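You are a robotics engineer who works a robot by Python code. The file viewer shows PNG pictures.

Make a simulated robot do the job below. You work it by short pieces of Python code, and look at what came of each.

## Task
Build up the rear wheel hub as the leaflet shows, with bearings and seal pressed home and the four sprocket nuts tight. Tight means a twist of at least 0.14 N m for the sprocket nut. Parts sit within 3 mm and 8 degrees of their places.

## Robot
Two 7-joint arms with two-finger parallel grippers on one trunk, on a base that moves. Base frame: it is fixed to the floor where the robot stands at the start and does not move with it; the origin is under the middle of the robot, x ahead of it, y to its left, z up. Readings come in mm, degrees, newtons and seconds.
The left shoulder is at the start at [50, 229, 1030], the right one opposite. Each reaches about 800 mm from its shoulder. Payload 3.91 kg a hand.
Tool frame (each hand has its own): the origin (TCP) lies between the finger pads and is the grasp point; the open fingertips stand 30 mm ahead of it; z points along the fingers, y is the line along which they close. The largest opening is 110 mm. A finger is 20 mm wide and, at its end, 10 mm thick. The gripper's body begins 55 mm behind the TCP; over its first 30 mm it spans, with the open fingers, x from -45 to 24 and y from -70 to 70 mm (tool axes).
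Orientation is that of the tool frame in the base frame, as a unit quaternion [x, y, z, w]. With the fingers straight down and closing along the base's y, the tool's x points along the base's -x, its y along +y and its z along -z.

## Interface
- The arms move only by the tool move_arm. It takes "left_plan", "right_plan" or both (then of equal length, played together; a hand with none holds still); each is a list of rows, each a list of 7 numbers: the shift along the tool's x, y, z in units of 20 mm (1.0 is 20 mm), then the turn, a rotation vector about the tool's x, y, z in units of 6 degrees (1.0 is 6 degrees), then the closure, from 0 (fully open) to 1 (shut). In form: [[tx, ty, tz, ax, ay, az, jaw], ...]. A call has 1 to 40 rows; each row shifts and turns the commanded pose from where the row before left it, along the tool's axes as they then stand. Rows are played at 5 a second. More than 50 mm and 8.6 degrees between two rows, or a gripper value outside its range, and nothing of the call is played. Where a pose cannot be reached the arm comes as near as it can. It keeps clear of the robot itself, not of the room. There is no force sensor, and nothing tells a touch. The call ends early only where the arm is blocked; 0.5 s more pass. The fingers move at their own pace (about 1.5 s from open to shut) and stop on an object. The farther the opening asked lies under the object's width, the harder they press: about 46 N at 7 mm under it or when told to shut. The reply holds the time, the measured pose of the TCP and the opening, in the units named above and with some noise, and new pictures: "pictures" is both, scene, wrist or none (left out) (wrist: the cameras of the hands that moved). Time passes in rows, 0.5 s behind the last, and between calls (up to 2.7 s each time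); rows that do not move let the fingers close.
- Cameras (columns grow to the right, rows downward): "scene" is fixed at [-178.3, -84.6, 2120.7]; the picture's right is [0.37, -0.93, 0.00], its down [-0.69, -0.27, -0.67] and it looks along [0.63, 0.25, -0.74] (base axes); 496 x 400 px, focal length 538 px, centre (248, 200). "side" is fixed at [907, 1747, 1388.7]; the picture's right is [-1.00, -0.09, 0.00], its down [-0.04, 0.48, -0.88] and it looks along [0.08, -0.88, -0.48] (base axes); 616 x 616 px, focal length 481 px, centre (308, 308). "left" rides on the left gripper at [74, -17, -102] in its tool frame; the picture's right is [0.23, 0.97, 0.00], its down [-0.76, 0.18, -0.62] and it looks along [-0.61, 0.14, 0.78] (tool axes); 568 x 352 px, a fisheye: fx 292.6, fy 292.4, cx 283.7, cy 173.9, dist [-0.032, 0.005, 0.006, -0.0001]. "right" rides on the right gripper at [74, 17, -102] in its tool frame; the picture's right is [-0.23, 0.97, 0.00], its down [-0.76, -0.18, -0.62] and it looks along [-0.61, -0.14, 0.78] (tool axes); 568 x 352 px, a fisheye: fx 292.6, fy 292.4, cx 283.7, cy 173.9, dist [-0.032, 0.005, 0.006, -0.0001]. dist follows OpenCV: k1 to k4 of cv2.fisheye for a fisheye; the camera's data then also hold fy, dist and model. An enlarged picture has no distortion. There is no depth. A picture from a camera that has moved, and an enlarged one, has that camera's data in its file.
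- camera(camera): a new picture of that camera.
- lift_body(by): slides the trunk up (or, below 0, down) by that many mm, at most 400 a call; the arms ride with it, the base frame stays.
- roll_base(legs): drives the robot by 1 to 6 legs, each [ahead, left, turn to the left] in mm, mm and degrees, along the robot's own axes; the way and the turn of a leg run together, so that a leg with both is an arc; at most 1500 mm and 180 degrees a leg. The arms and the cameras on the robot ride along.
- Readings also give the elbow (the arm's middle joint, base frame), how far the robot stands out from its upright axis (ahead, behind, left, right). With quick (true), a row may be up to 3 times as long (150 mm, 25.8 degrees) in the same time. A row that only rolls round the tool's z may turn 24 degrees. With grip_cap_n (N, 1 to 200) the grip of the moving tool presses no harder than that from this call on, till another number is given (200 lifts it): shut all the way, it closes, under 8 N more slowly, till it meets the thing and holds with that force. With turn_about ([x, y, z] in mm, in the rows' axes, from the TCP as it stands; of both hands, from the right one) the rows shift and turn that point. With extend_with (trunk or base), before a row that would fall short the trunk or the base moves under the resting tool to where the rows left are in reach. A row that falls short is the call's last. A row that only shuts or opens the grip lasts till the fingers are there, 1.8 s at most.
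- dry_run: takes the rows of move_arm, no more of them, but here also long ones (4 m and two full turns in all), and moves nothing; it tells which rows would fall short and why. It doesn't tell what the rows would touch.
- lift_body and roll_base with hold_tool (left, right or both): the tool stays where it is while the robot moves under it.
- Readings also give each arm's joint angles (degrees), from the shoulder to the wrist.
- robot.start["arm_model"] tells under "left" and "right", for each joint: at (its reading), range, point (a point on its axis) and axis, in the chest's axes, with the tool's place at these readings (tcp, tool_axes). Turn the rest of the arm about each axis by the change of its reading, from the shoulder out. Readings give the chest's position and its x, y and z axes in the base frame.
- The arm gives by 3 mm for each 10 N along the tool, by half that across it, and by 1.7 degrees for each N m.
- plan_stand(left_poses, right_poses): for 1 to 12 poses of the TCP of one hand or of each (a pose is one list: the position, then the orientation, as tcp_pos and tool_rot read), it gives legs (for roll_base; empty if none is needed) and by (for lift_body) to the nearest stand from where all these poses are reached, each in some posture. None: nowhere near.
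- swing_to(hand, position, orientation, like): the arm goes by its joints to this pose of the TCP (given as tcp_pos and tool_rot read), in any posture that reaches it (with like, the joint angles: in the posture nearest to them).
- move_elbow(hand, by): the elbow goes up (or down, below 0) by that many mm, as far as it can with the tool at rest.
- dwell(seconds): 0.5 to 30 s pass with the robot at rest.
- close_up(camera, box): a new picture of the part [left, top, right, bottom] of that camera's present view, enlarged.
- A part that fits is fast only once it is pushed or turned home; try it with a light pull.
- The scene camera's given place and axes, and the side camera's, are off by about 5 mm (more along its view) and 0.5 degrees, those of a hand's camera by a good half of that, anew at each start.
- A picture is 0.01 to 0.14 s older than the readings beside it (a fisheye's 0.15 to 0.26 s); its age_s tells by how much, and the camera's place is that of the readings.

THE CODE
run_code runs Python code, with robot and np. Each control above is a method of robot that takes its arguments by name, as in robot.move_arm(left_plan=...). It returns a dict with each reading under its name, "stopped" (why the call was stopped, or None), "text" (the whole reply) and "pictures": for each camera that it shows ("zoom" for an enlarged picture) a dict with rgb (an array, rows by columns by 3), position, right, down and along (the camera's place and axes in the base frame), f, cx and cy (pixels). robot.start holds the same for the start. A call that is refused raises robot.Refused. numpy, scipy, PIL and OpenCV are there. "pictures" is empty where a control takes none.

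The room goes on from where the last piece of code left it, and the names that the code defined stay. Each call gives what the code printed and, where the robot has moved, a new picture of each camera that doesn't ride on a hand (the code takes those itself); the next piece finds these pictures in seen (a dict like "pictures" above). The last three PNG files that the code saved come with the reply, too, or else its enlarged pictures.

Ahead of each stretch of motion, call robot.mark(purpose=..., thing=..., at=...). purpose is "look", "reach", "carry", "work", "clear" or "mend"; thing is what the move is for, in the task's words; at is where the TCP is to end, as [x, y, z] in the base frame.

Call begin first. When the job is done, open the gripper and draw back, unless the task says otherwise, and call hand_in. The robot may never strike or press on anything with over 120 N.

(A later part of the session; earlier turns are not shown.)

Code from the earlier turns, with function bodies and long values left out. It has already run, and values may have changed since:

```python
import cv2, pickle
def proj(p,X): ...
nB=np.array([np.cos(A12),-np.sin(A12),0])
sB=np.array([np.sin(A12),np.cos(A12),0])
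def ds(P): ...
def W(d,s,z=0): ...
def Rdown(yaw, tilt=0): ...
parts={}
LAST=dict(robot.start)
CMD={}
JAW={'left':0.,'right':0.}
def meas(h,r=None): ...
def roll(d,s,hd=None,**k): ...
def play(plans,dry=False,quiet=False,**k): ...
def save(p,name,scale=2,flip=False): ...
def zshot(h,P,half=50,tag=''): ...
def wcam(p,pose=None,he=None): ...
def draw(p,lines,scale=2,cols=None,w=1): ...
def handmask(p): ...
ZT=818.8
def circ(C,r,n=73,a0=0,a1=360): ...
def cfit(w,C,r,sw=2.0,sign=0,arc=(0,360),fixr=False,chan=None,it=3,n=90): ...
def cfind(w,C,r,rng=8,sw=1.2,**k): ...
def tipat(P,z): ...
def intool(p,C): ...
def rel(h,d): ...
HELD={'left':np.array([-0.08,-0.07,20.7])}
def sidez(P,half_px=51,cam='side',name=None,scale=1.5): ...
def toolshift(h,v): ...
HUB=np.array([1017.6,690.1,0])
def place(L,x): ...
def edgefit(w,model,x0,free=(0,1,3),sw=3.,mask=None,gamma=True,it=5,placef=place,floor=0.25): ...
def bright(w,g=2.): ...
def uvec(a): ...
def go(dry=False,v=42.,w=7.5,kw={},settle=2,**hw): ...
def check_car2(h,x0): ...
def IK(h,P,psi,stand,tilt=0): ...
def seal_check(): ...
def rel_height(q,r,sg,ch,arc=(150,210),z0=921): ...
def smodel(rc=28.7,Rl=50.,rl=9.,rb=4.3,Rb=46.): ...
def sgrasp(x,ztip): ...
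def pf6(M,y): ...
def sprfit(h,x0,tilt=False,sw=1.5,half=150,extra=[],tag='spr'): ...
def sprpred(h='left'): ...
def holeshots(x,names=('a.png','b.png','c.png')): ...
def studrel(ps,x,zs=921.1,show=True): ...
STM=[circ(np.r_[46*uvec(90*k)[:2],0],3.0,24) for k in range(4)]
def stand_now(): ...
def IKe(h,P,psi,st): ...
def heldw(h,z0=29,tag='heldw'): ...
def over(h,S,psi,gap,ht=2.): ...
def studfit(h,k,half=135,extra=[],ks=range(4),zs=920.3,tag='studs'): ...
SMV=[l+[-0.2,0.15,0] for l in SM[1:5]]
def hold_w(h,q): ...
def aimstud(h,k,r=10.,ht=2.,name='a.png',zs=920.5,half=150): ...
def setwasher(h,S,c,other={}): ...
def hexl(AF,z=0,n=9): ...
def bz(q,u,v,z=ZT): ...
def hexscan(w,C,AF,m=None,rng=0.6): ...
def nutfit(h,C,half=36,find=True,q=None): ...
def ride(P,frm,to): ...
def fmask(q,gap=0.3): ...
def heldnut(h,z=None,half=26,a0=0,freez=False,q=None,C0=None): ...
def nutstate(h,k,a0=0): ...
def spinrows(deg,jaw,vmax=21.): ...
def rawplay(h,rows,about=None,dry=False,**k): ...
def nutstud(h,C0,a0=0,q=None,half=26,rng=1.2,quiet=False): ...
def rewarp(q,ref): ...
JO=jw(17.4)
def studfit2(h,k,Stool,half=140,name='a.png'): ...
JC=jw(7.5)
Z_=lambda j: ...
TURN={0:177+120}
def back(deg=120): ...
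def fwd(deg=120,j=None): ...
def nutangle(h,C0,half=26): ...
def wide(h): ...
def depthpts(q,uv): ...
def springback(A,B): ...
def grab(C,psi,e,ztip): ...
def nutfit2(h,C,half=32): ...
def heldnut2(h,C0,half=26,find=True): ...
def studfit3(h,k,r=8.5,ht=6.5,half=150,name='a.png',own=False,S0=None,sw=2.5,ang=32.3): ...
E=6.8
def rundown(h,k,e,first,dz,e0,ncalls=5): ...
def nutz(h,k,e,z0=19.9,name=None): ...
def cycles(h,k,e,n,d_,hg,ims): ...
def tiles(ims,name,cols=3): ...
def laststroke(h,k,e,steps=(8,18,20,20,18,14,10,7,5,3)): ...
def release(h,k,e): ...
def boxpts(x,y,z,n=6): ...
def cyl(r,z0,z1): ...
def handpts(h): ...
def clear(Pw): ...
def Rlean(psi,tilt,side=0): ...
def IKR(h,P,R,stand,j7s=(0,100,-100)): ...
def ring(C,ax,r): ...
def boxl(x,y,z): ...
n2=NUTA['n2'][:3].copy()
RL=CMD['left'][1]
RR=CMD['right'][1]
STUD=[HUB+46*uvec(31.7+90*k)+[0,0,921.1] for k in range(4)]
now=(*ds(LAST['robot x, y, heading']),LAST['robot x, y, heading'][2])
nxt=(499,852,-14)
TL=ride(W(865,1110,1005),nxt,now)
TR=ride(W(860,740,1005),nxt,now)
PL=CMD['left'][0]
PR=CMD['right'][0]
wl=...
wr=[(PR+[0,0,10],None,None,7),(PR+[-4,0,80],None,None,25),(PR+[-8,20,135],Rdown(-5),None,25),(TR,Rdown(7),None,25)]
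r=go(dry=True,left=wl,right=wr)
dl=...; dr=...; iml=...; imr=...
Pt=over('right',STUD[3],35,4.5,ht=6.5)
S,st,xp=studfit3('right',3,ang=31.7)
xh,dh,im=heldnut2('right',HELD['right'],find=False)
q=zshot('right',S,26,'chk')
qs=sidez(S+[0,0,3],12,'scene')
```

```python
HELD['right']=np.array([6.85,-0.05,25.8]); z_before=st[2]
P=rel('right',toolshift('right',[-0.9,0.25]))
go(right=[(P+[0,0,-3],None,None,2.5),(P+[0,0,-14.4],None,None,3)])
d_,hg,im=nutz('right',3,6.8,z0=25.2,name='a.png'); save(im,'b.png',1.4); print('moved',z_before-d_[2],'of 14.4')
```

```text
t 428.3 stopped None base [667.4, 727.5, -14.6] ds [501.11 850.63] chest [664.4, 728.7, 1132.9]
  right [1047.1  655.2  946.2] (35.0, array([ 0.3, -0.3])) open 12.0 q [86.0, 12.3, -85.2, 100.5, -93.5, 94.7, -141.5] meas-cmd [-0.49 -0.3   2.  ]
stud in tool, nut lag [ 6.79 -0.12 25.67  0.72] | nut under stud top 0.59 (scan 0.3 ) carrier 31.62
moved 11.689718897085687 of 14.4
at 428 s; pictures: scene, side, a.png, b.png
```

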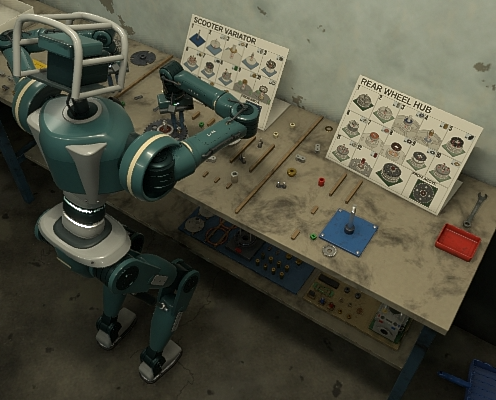

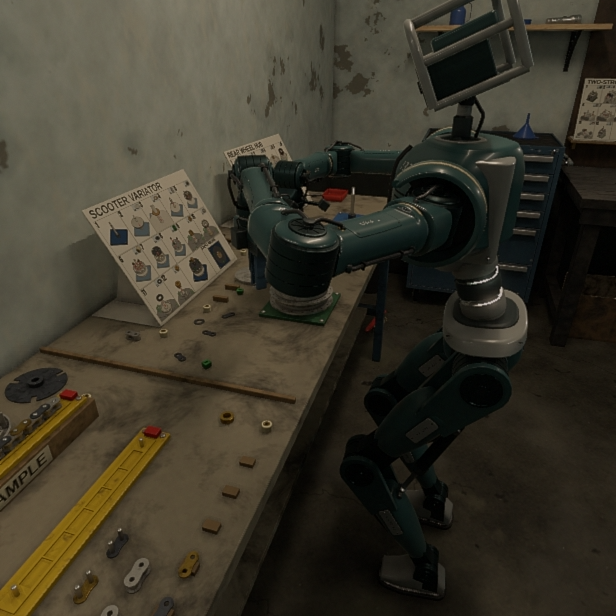

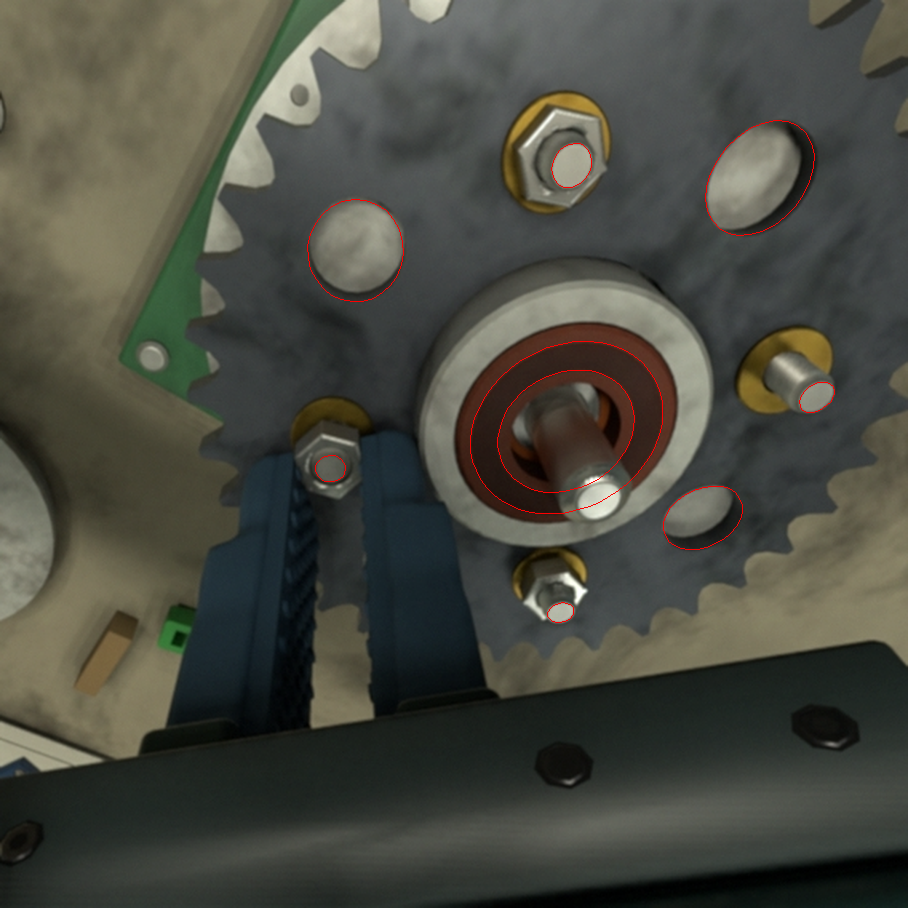

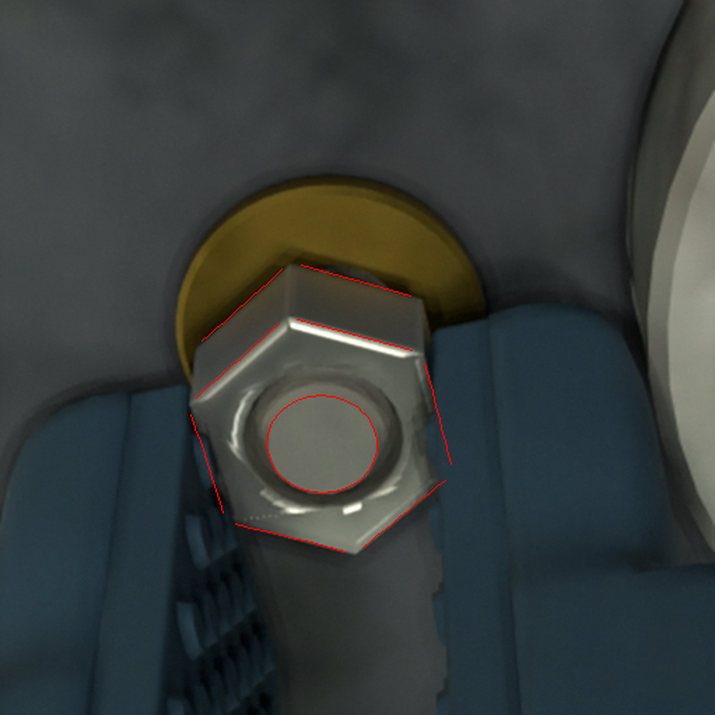

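```python
def rundown(h,k,e,first,dz,e0):
    rawplay(h,spinrows(first,JC,23)+[Z_(JC)],about=[e0[0],e0[1],25],quick=True); TURN[k]=first
    rawplay(h,[Z_(JO),[(e0[0]-e)/20,e0[1]/20,dz/20,0,0,0,JO]]+back()[1:]+[Z_(JO)],about=[e,0,25],quick=True)
    d_,hg,im=nutz(h,k,e); print('turned',TURN[k]); return d_,hg,[im]
robot.mark(purpose='work',thing='sprocket nut',at=list(map(float,tipat(STUD[3],911))))
d_,hg,ims=rundown('right',3,E,153.5,2.8,(6.75,-0.05))
if abs(d_[3])<6 and 0.5<hg<2.0 and abs(d_[1])<1.3 and abs(d_[0]-E)<1.8 and 19<d_[2]<22.5:
    d_,hg,ims=cycles('right',3,E,10,d_,hg,ims)
tiles(ims,'b.png')
```

```text
t 430.3 stopped None base [667.4, 727.6, -14.6] ds [501.09 850.72] chest [664.4, 728.9, 1132.8]
  right [1038.7  644.6  945.5] (-118.2, array([ 0.4, -0.2])) open 12.0 q [83.0, 14.4, -82.2, 103.5, -95.5, 97.4, 12.4] meas-cmd [-0.21 -1.03  1.3 ]
  yaw lag 0.3
t 432.9 stopped None base [667.4, 727.6, -14.6] ds [501.09 850.72] chest [664.6, 728.9, 1132.8]
  right [1047.1  651.4  943.2] (1.8, array([-0.1, -0.1])) open 17.2 q [85.6, 12.8, -85.5, 100.4, -93.5, 94.3, -108.8] meas-cmd [-1.79 -0.37  1.8 ]
  yaw lag 0.3
stud in tool, nut lag [ 6.4  -0.76 20.76  0.9 ] | nut under stud top 1.11 (scan 0.9 ) carrier 31.7
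turned 153.5
t 441.4 stopped None base [667.4, 727.6, -14.6] ds [501.09 850.72] chest [664.6, 728.9, 1133.3]
  right [1047.8  650.5  942.6] (1.8, array([ 0. , -0.1])) open 17.3 q [85.6, 13.0, -85.8, 100.5, -93.7, 94.0, -108.8] meas-cmd [-1.1  -0.74  1.2 ]
  yaw lag 0.3
stud in tool, nut lag [ 6.49 -0.2  20.13  0.23] | nut under stud top 2.01 (scan 1.8 ) carrier 31.79
turned 393.5
t 450.0 stopped None base [667.4, 727.6, -14.6] ds [501.09 850.72] chest [666.2, 729.4, 1134.6]
  right [1047.9  650.2  942.8] (1.6, array([-0.1, -0. ])) open 17.2 q [85.5, 13.1, -85.8, 100.5, -93.7, 93.9, -108.7] meas-cmd [-1.   -1.04  1.4 ]
  yaw lag 0.1
stud in tool, nut lag [ 6.81 -0.48 20.13  0.33] | nut under stud top 2.93 (scan 2.7 ) carrier 31.33
turned 633.5
t 458.5 stopped None base [667.4, 727.6, -14.6] ds [501.09 850.72] chest [666.2, 729.4, 1134.2]
  right [1047.7  651.1  943. ] (1.9, array([-0.1, -0.2])) open 17.3 q [85.7, 13.0, -85.8, 100.5, -93.6, 94.2, -108.9] meas-cmd [-1.21  0.2   1.6 ]
  yaw lag 0.4
stud in tool, nut lag [ 6.55  0.11 19.77  0.48] | nut under stud top 3.6 (scan 3.45 ) carrier 31.52
turned 873.5
t 467.5 stopped None base [667.4, 727.6, -14.6] ds [501.09 850.72] chest [666.2, 729.4, 1134.2]
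  right [1047.9  651.1  942.5] (1.8, array([-0.1, -0. ])) open 17.2 q [86.0, 13.2, -86.2, 100.5, -93.2, 93.5, -108.9] meas-cmd [-1.01  0.2   1.1 ]
  yaw lag 0.3
stud in tool, nut lag [ 6.89 -0.59 20.28 -0.04] | nut under stud top 4.4 (scan 4.2 ) carrier 31.35
turned 1113.5
t 476.3 stopped None base [667.4, 727.6, -14.6] ds [501.09 850.72] chest [665.7, 728.9, 1136.2]
  right [1048.2  649.8  941.8] (1.5, array([-0.2, -0. ])) open 17.3 q [85.8, 13.2, -86.1, 100.4, -93.4, 93.7, -108.9] meas-cmd [-0.72 -0.69  0.4 ]
  yaw lag 0.0
stud in tool, nut lag [ 6.53 -0.27 20.7   0.22] | nut under stud top 5.1 (scan 5.1 ) carrier 30.95
turned 1353.5
at 476 s; pictures: scene, side, b.png
```

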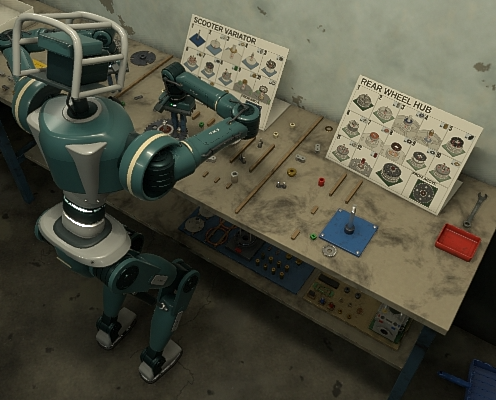

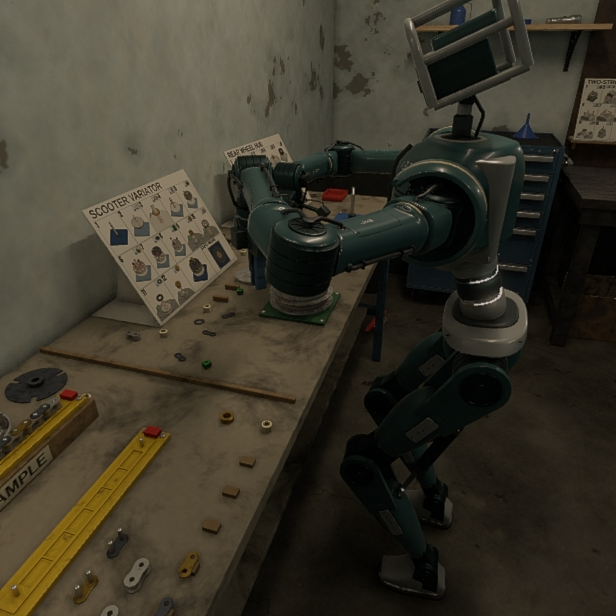

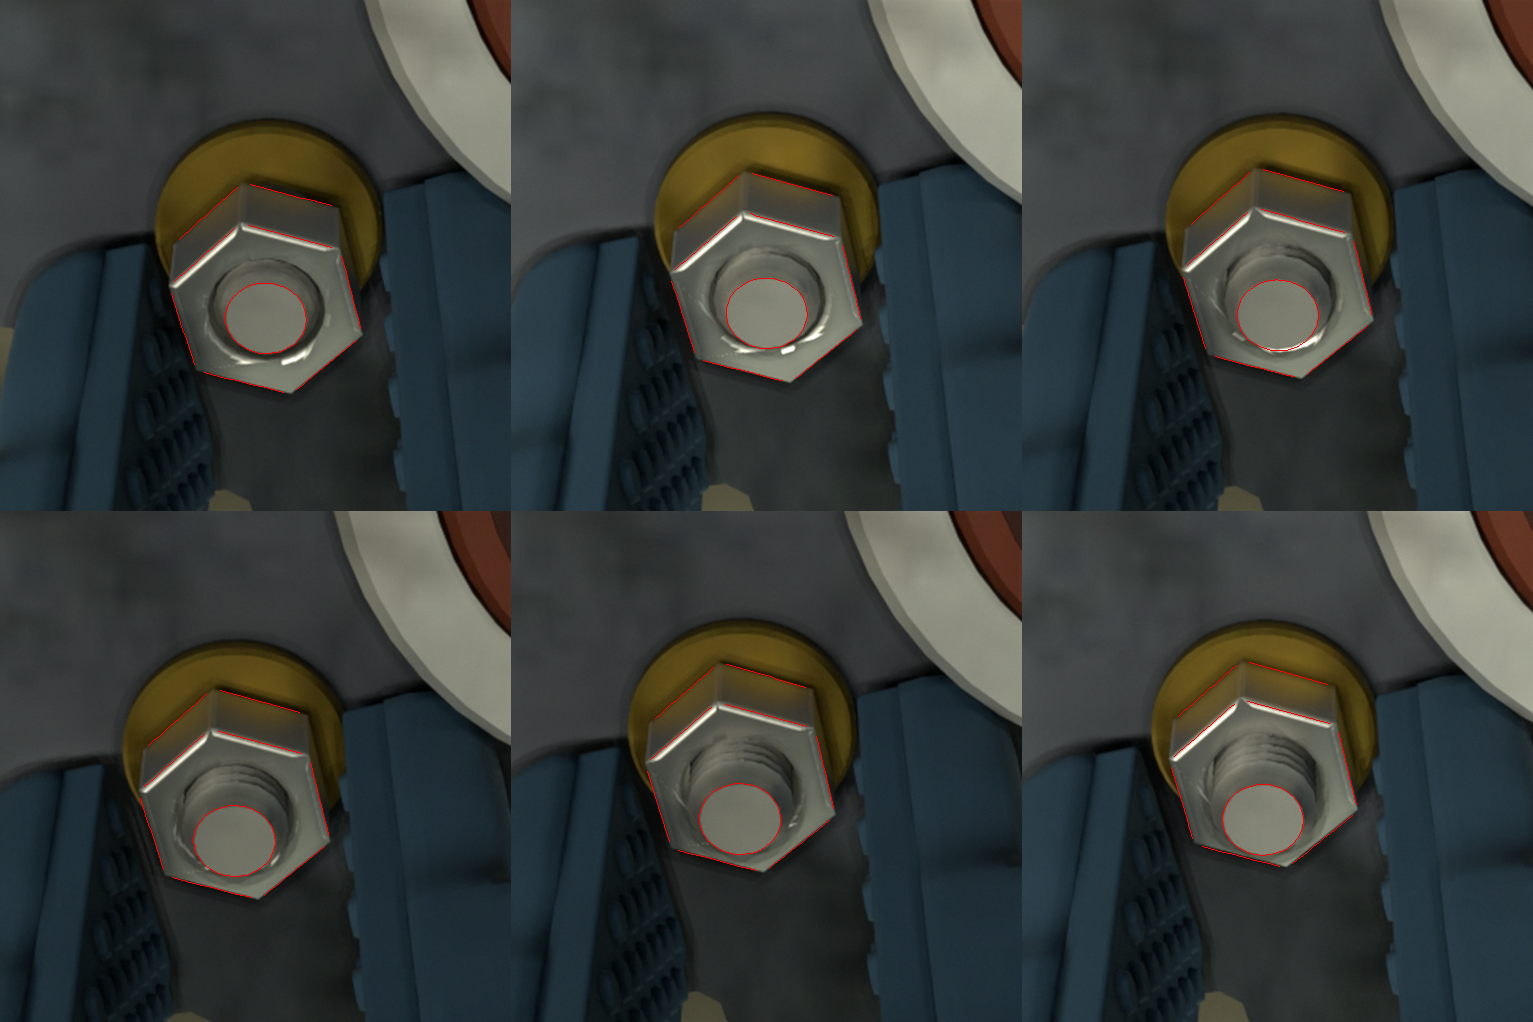

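```python
d_,im=laststroke('right',3,6.7); save(im,'c.png',1.2)
if d_[3]>8 and LAST['right_opening']>12.3: release('right',3,E)
```

```text
t 479.3 stopped None base [667.4, 727.6, -14.6] ds [501.09 850.72] chest [665.8, 728.6, 1136.2]
  right [1037.7  643.8  941.4] (-120.8, array([-0.2, -0.4])) open 12.4 q [83.4, 14.5, -83.8, 103.5, -95.3, 96.3, 14.9] meas-cmd [-1.02 -0.8  -0.  ]
  yaw lag 0.7
nut in tool [ 8.02 -0.29 25.5   6.56] 58 0.044 nut angle 35.8 opening 12.4
turned 1476.5
at 479 s; pictures: scene, side, c.png
```

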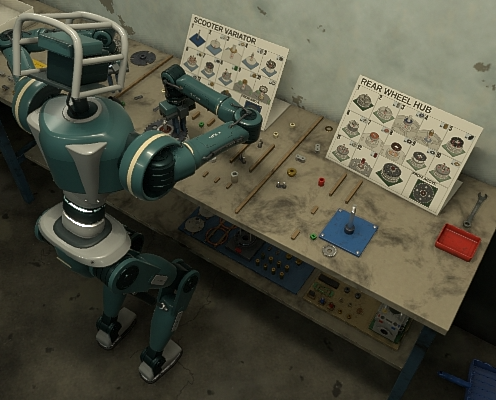

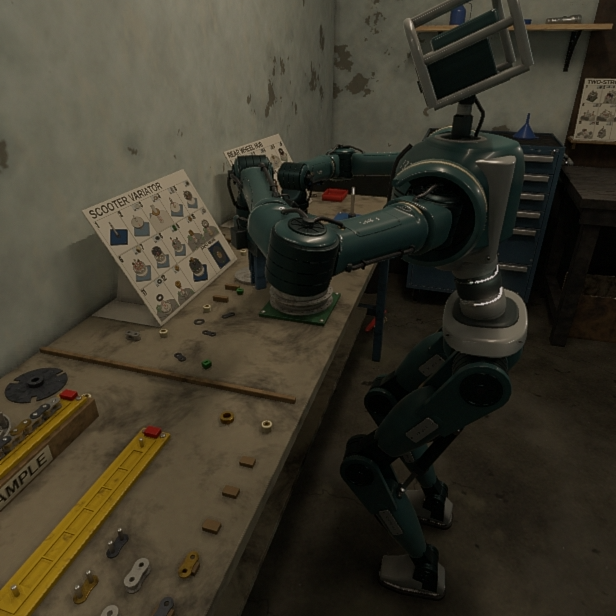

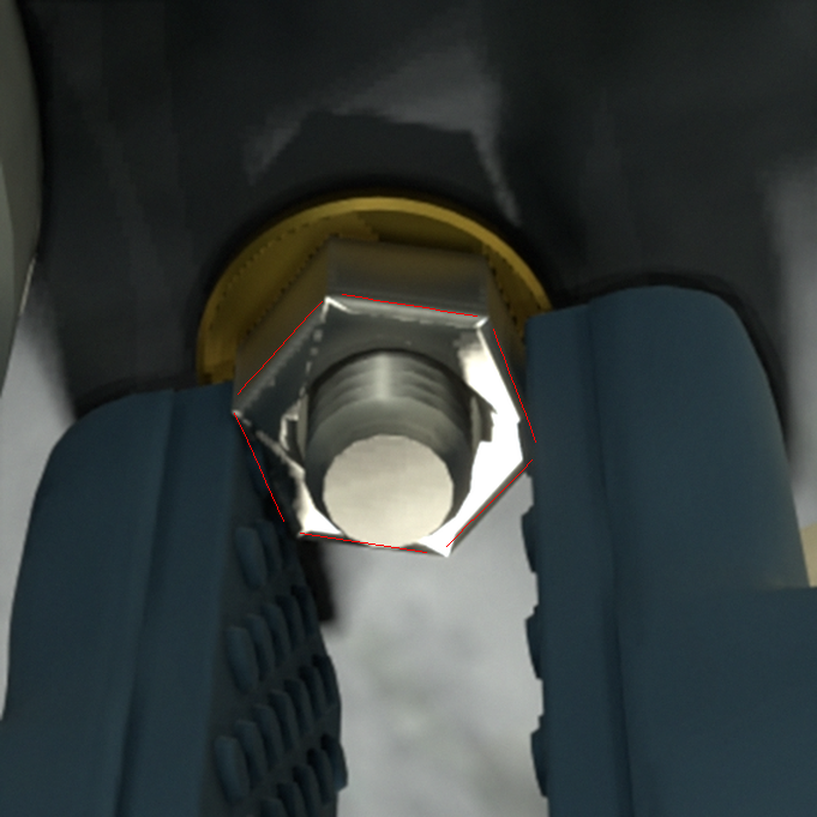

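```python
rawplay('right',[[0,0,0,0,0,a/6,1.0] for a in(3.5,2.5,0,0)],about=[6.7,0,25]); TURN[3]+=6
d_,im=nutangle('right',[7,0,25.5]); save(im,'c.png',1.2)
if d_[3]>8.5: release('right',3,E)
```

```text
t 480.2 stopped None base [667.4, 727.6, -14.6] ds [501.09 850.72] chest [665.6, 728.5, 1136.2]
  right [1037.2  643.3  941. ] (-126.8, array([ 0.1, -0.4])) open 13.0 q [83.2, 14.6, -83.6, 103.8, -95.4, 96.4, 21.0] meas-cmd [-0.94 -1.7  -0.4 ]
  yaw lag 0.7
nut in tool [ 8.57 -0.12 25.5  15.67] 65 0.025 nut angle 38.9 opening 13.0
t 481.0 stopped None base [667.4, 727.6, -14.6] ds [501.09 850.72] chest [665.8, 728.9, 1136.2]
  right [1037.8  644.4  942.9] (-127.4, array([-0.1, -0.1])) open 16.8 q [83.2, 14.5, -83.5, 103.5, -95.3, 96.3, 21.6] meas-cmd [-0.34 -0.6   1.5 ]
  yaw lag 0.1
yaw change by readings 0.6 21.0 21.6
spring-back in tool axes (mm, deg) [ 1.71 -0.4  -0.41  0.14  0.2   0.85] +- [0.03 0.03 0.05 0.01 0.02 0.01] n [45, 103] res 0.182
twist about 0.5 N m
stud in tool, nut lag [ 6.46 -0.1  20.25 14.73] | nut under stud top 5.85 (scan 6.3 ) carrier 31.16
at 481 s; pictures: scene, side, c.png, a.png, b.png
```

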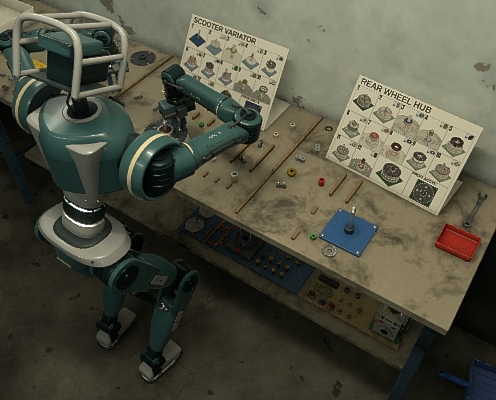

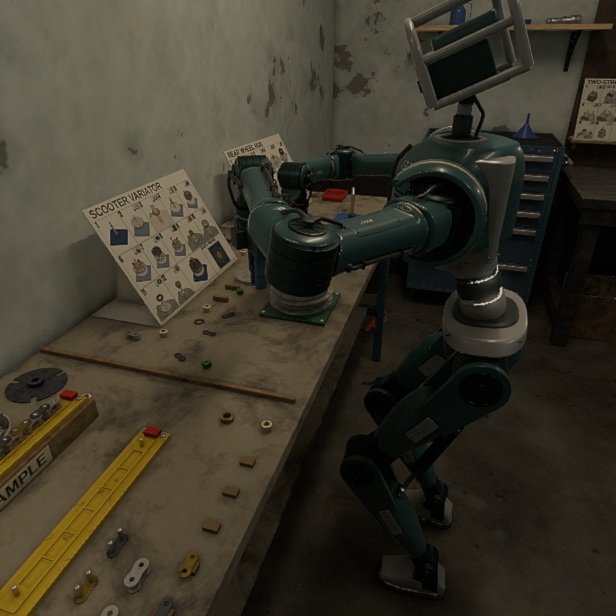

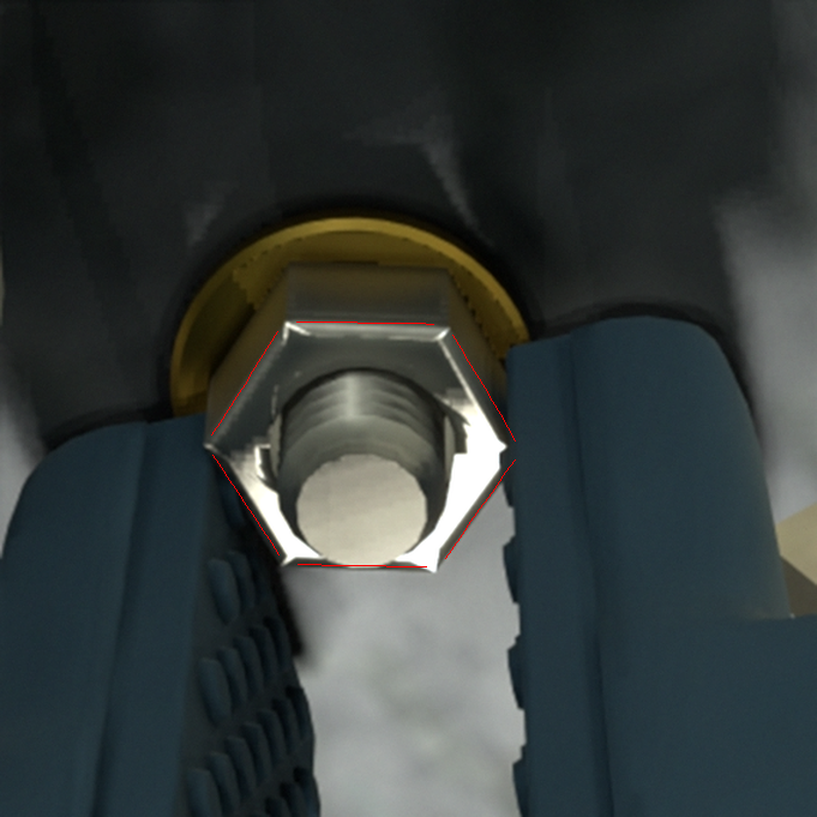

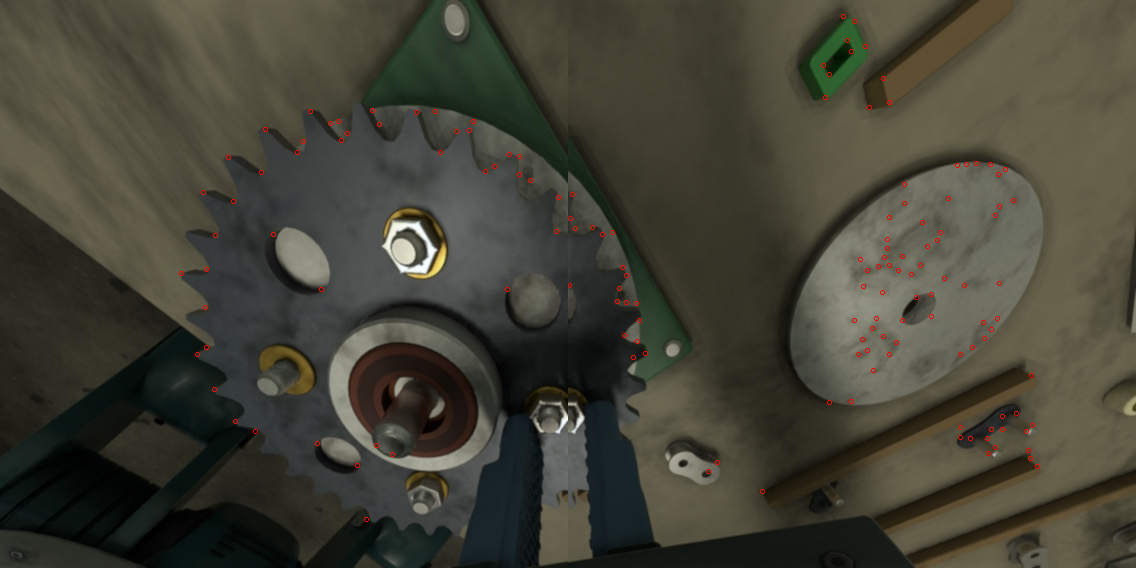

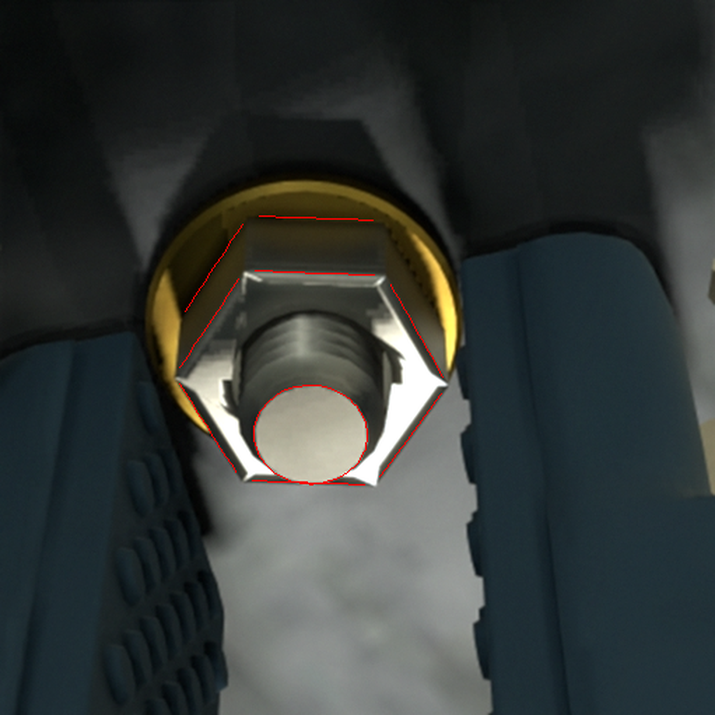

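```python
robot.mark(purpose='clear',thing='sprocket nut',at=[1045,630,985])
PR,RR=CMD['right']
go(settle=0,right=[(PR+[0,0,15],None,None,8),(PR+[5,-14,40],None,None,20)])
robot.mark(purpose='carry',thing='sprocket nut',at=list(map(float,tipat(STUD[1],911))))
STUD=[HUB+46*uvec(31.3+90*k)+[0,0,921.1] for k in range(4)]
HELD['left']=np.array([-5.95,-0.1,25.3])
Pt=over('left',STUD[1],34.7,4.5,ht=6.5); red=parts['red'].copy()
wl=[(CMD['left'][0]+[-14,-28,-2],None,None,10),(Pt+[10,36,24],Rdown(34.7),None,30),(Pt+[1,4,9],None,None,22),(Pt,None,None,8)]
wr=[(PR+[25,-230,40],Rdown(-127),34),(tipat(red,844+45)+[0,30,0],None,None),(tipat(red,844+12),None,None,20)]
r=go(dry=True,left=wl,right=wr)
if 'every row is in reach' in r['text']:
    go(left=wl,right=wr)
    S,st,xp=studfit3('left',1,ang=31.3)
    xh,dh,im=heldnut2('left',HELD['left'],find=False); print('shift',S-xh[:3],'in tool',st-dh[:3])
    q=zshot('left',S,26,'chk'); save(np.hstack([im,draw(bright(wcam(q),1.5),[circ(S,3),circ(S-[0,0,12.4],9)],1.2)]),'b.png',1)
    q=zshot('right',red-[0,0,8],50,'red'); w=wcam(q); c1,r1,e1=cfind(w,red,6.3,rng=6,sw=1.0); c2,r2,e2=cfit(w,c1,9.8,sw=1.0); print('red',c1,r1,e1,c2,r2,e2,intool(q,c1))
    save(draw(bright(w,1.4),[circ(c1,r1),circ(c2,r2),circ(np.r_[c1[:2],ZT],10)],1.4),'c.png',1)
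```

```text
t 482.3 stopped None base [667.4, 727.6, -14.6] ds [501.09 850.72] chest [665.8, 728.9, 1136.2]
  right [1041.9  630.5  981.5] (-127.4, array([-0.1, -0.1])) open 16.8 q [86.8, 16.1, -80.0, 103.2, -90.9, 99.7, 20.0] meas-cmd [-1.24 -0.5   0.1 ]
every row is in reach
t 486.2 stopped None base [667.4, 727.6, -14.6] ds [501.09 850.72] chest [665.7, 728.9, 1136.7]
  left [990.9 726.4 958. ] (34.8, array([-0.3, -0.3])) open 12.2 q [93.0, 32.5, -90.3, 127.5, 92.9, -89.1, 144.1] meas-cmd [2.15 0.3  0.6 ]
  right [1063.4  147.   886.5] (-126.9, array([-0.2,  0.1])) open 33.7 q [75.8, 57.0, -77.5, 63.7, -97.1, 87.2, -61.3] meas-cmd [-0.2   0.25  0.5 ]
pattern [1019.41  690.28  919.87   30.87] 169 0.086 stud in tool [-6.21  0.04 38.09]
held nut [-6.04 -0.11 25.3   1.31] 79 0.03 | free z [-6.78 -0.   26.43] 0.027
shift [ -0.     0.14 -12.79] in tool [-0.17  0.14 12.79]
red [1063.64  147.92  844.09] 6.30230881322304 0.004314036667973475 [1063.76  148.01  844.09] 9.850593181079255 0.019790626007848644 [ 0.91 -0.25 42.41]
at 486 s; pictures: scene, side, a.png, b.png, c.png
```

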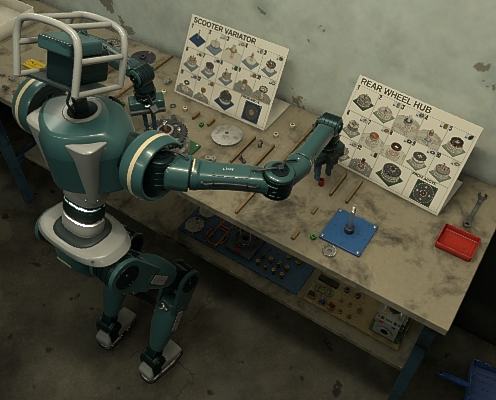

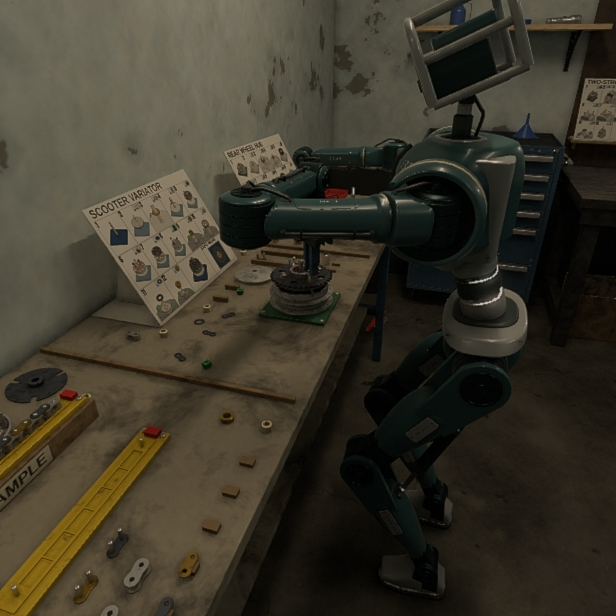

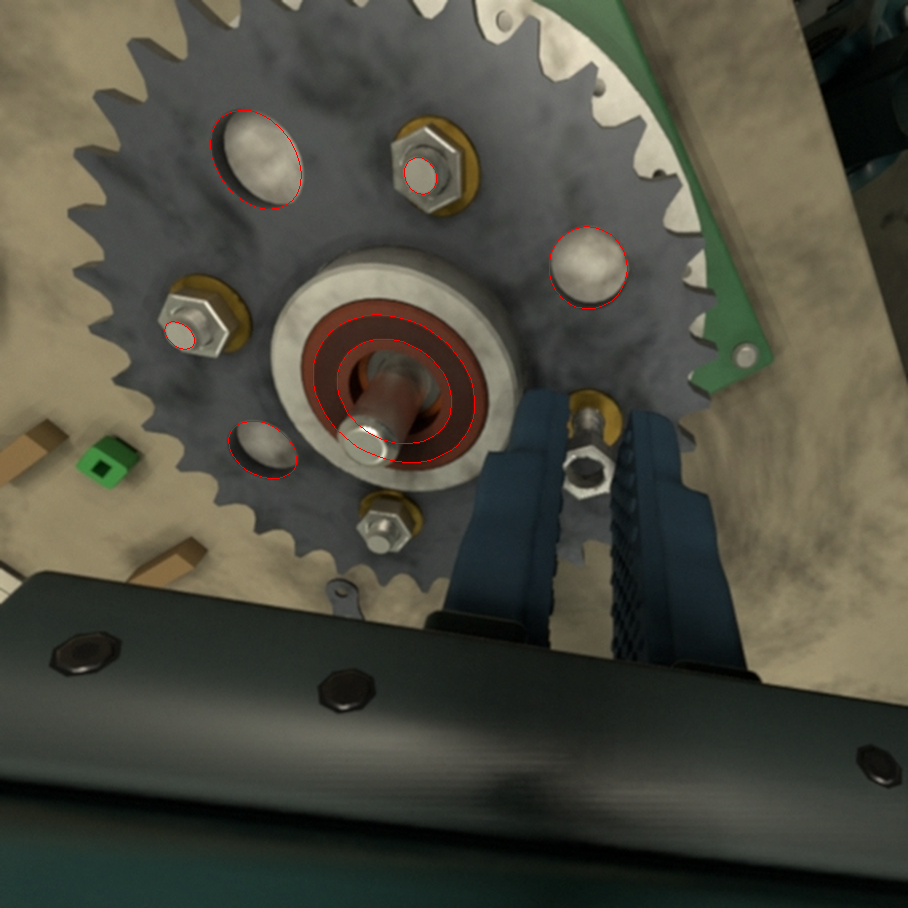

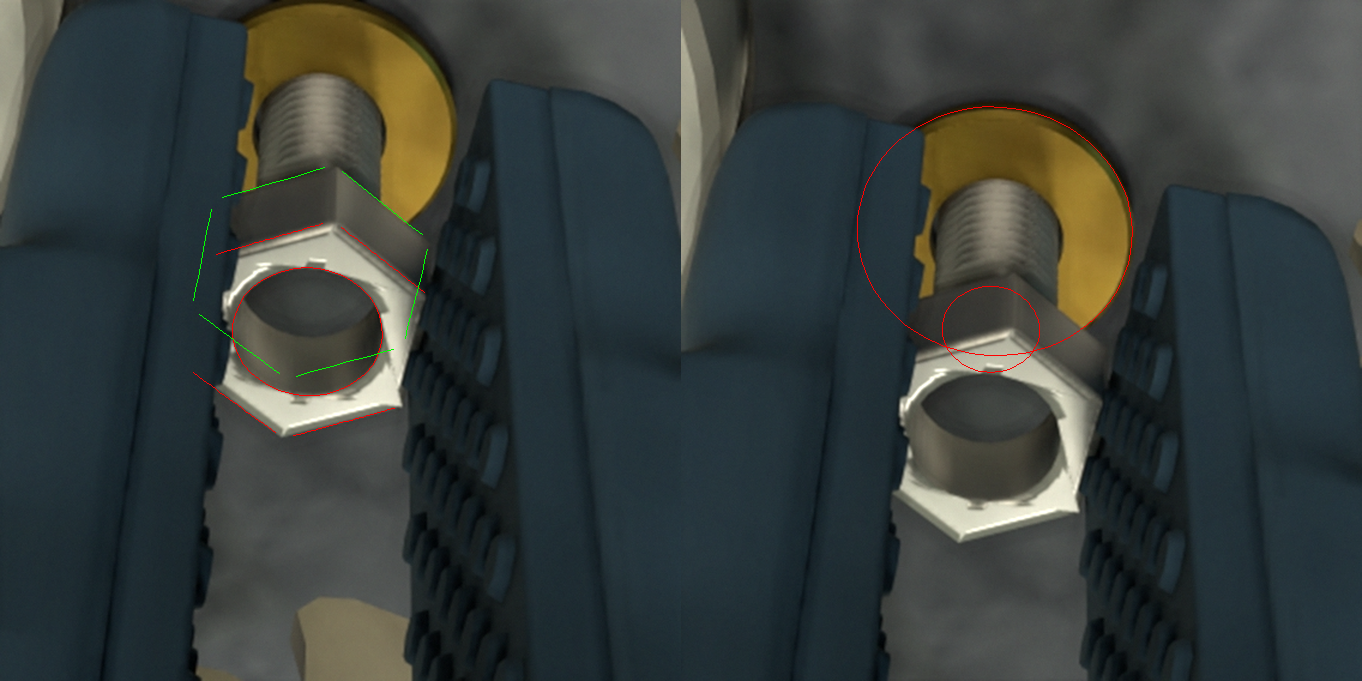

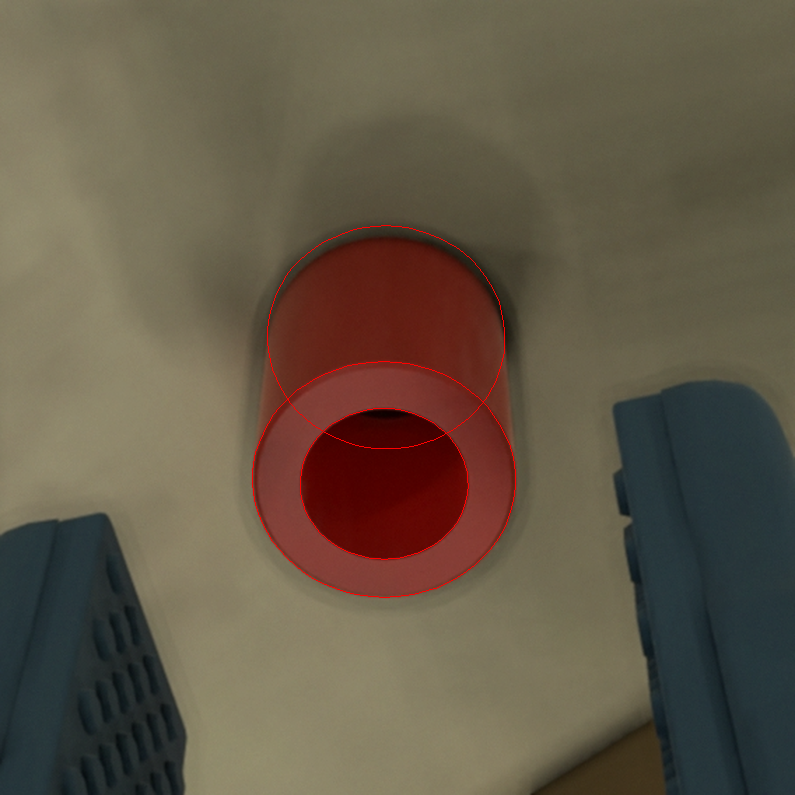

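```python
z_before=st[2]
P=rel('left',toolshift('left',[-0.15,0.15]))
go(left=[(P+[0,0,-4.5],None,None,3),(P+[0,0,-15.6],None,None,3)])
d_,hg,im=nutz('left',1,-6.0,z0=24.8,name='a.png'); save(im,'b.png',1.4); print('moved',z_before-d_[2],'of 15.6')
```

```text
t 487.9 stopped None base [667.4, 727.6, -14.6] ds [501.09 850.72] chest [664.7, 729.6, 1136.2]
  left [989.9 723.9 945.2] (34.8, array([-0.3, -0.5])) open 12.2 q [91.5, 32.5, -91.5, 127.6, 90.7, -88.2, 144.1] meas-cmd [ 1.11 -2.41  3.4 ]
stud in tool, nut lag [-5.58 -0.47 26.47 13.06] | nut under stud top 2.61 (scan 3.9 ) carrier 32.83
moved 11.614980154869851 of 15.6
at 488 s; pictures: scene, side, a.png, b.png
```

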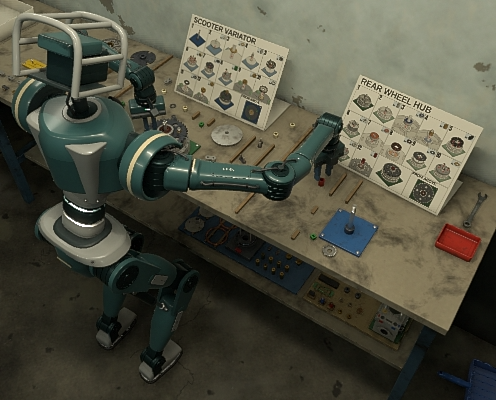

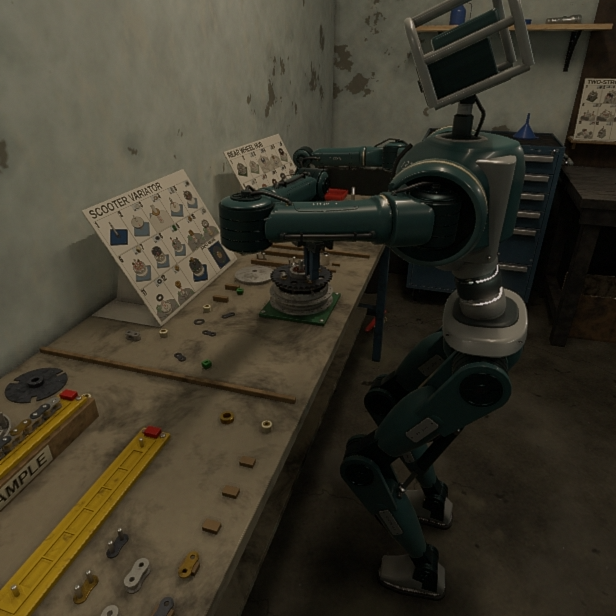

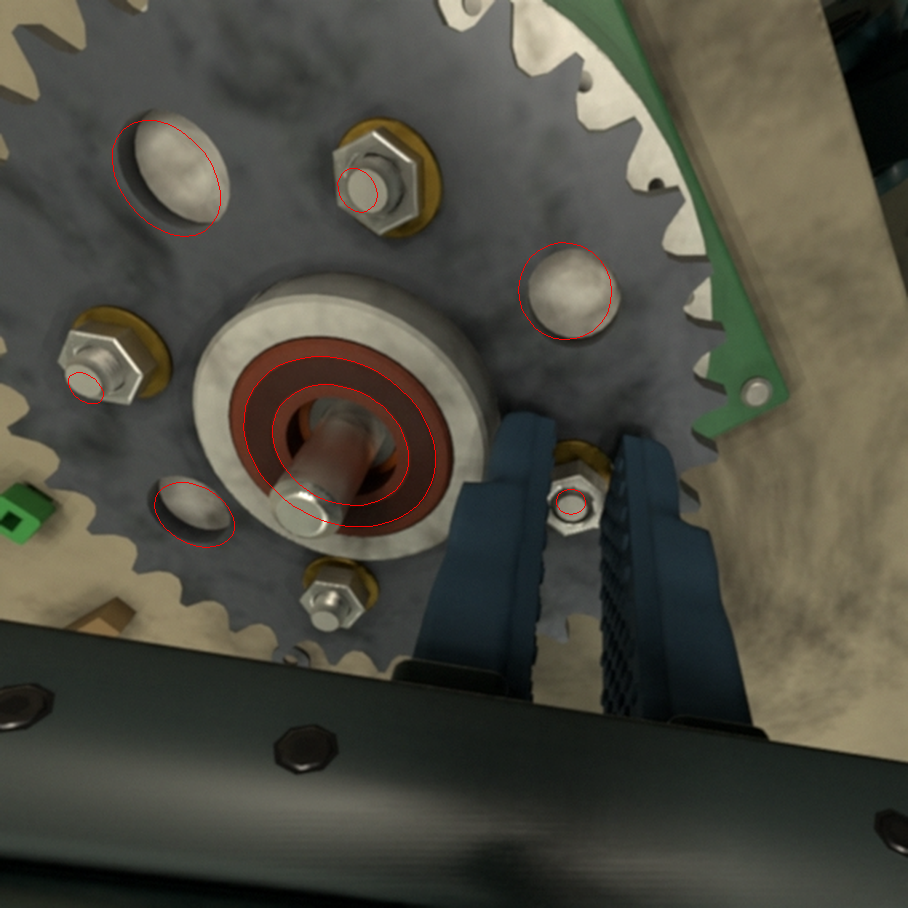

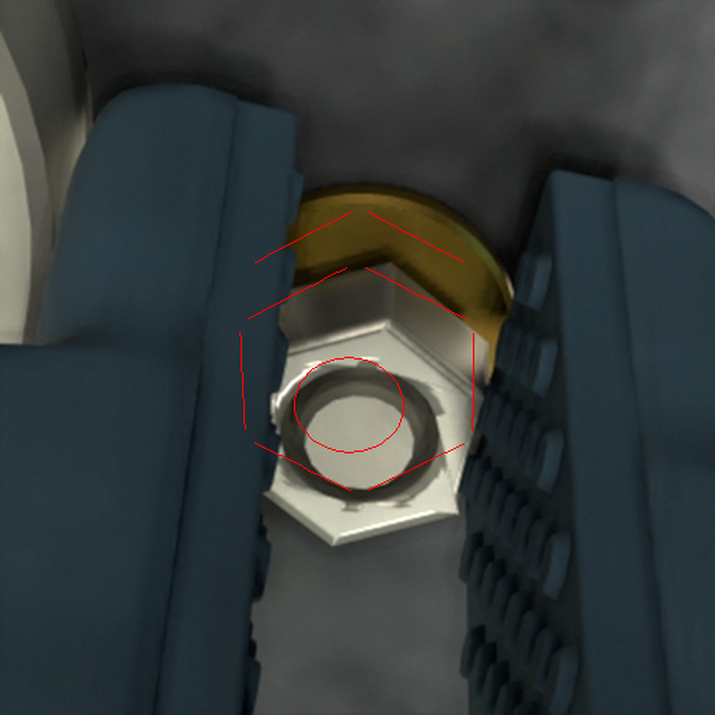

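```python
import re
CANG=31.0
def studfit2(h,k,Stool,half=140,name='a.png'):
    """stud k's top in the tool frame from the whole pattern, started from a guess"""
    P,R=meas(h); S0=P+R@np.array(Stool,float); C0=S0-46*uvec(CANG+90*k)
    p=zshot(h,(S0*2+C0)/3-[0,0,10],half,'studs'); w=wcam(p); m=cv2.dilate(handmask(dict(p,opening=p['opening']+5)),np.ones((3,3),np.uint8))
    hull=lambda L,mm: cv2.fillConvexPoly(mm,cv2.convexHull(np.clip(proj(w,L),-2e4,2e4).astype(np.int32)),1)
    hull(np.vstack([circ(C0+[0,0,24],7),circ(C0,7)]),m)
    mb=m.copy(); hull(np.vstack([circ(C0-[0,0,1.4],29),circ(C0-[0,0,14],29)]),mb)
    def vis(l):
        uv=proj(w,place([l],np.r_[C0,CANG])[0]); ok=(uv[:,0]>3)&(uv[:,0]<m.shape[1]-4)&(uv[:,1]>3)&(uv[:,1]<m.shape[0]-4)
        return ok.mean()>0.4 and (mb[uv[ok,1].astype(int),uv[ok,0].astype(int)]==0).mean()>0.4
    M=[l for l in [STM[i] for i in range(4) if i!=k]+[l+[0,0,-14.4] for l in SMV] if vis(l)]+[STM[k]]+[circ([0,0,0.1],r,50) for r in(12.9,18.15)]
    x,n,e=edgefit(w,M,np.r_[C0,CANG],free=(0,1,2,3),sw=1.3,mask=m,floor=0.2)
    S=x[:3]+46*uvec(x[3]+90*k); st=R.T@(S-P); print('pattern',x,n,e,'stud in tool',st)
    if name: save(draw(bright(w,1.3),place(M,x),1.6),name,1)
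    return st,x
d_,hg,im=nutz('left',1,-6.0,z0=24.8,name='a.png'); save(im,'b.png',1.4); print('moved',z_before-d_[2],'of 15.6')
qs=sidez(HUB+[0,0,900],40); save(bright(qs,2.4),'c.png',1.5)
```

```text
stud in tool, nut lag [-6.55 -0.18 25.4   0.95] | nut under stud top 0.69 (scan 0.75 ) carrier 30.86
moved 12.685919654623977 of 15.6
at 488 s; pictures: a.png, b.png, c.png
```

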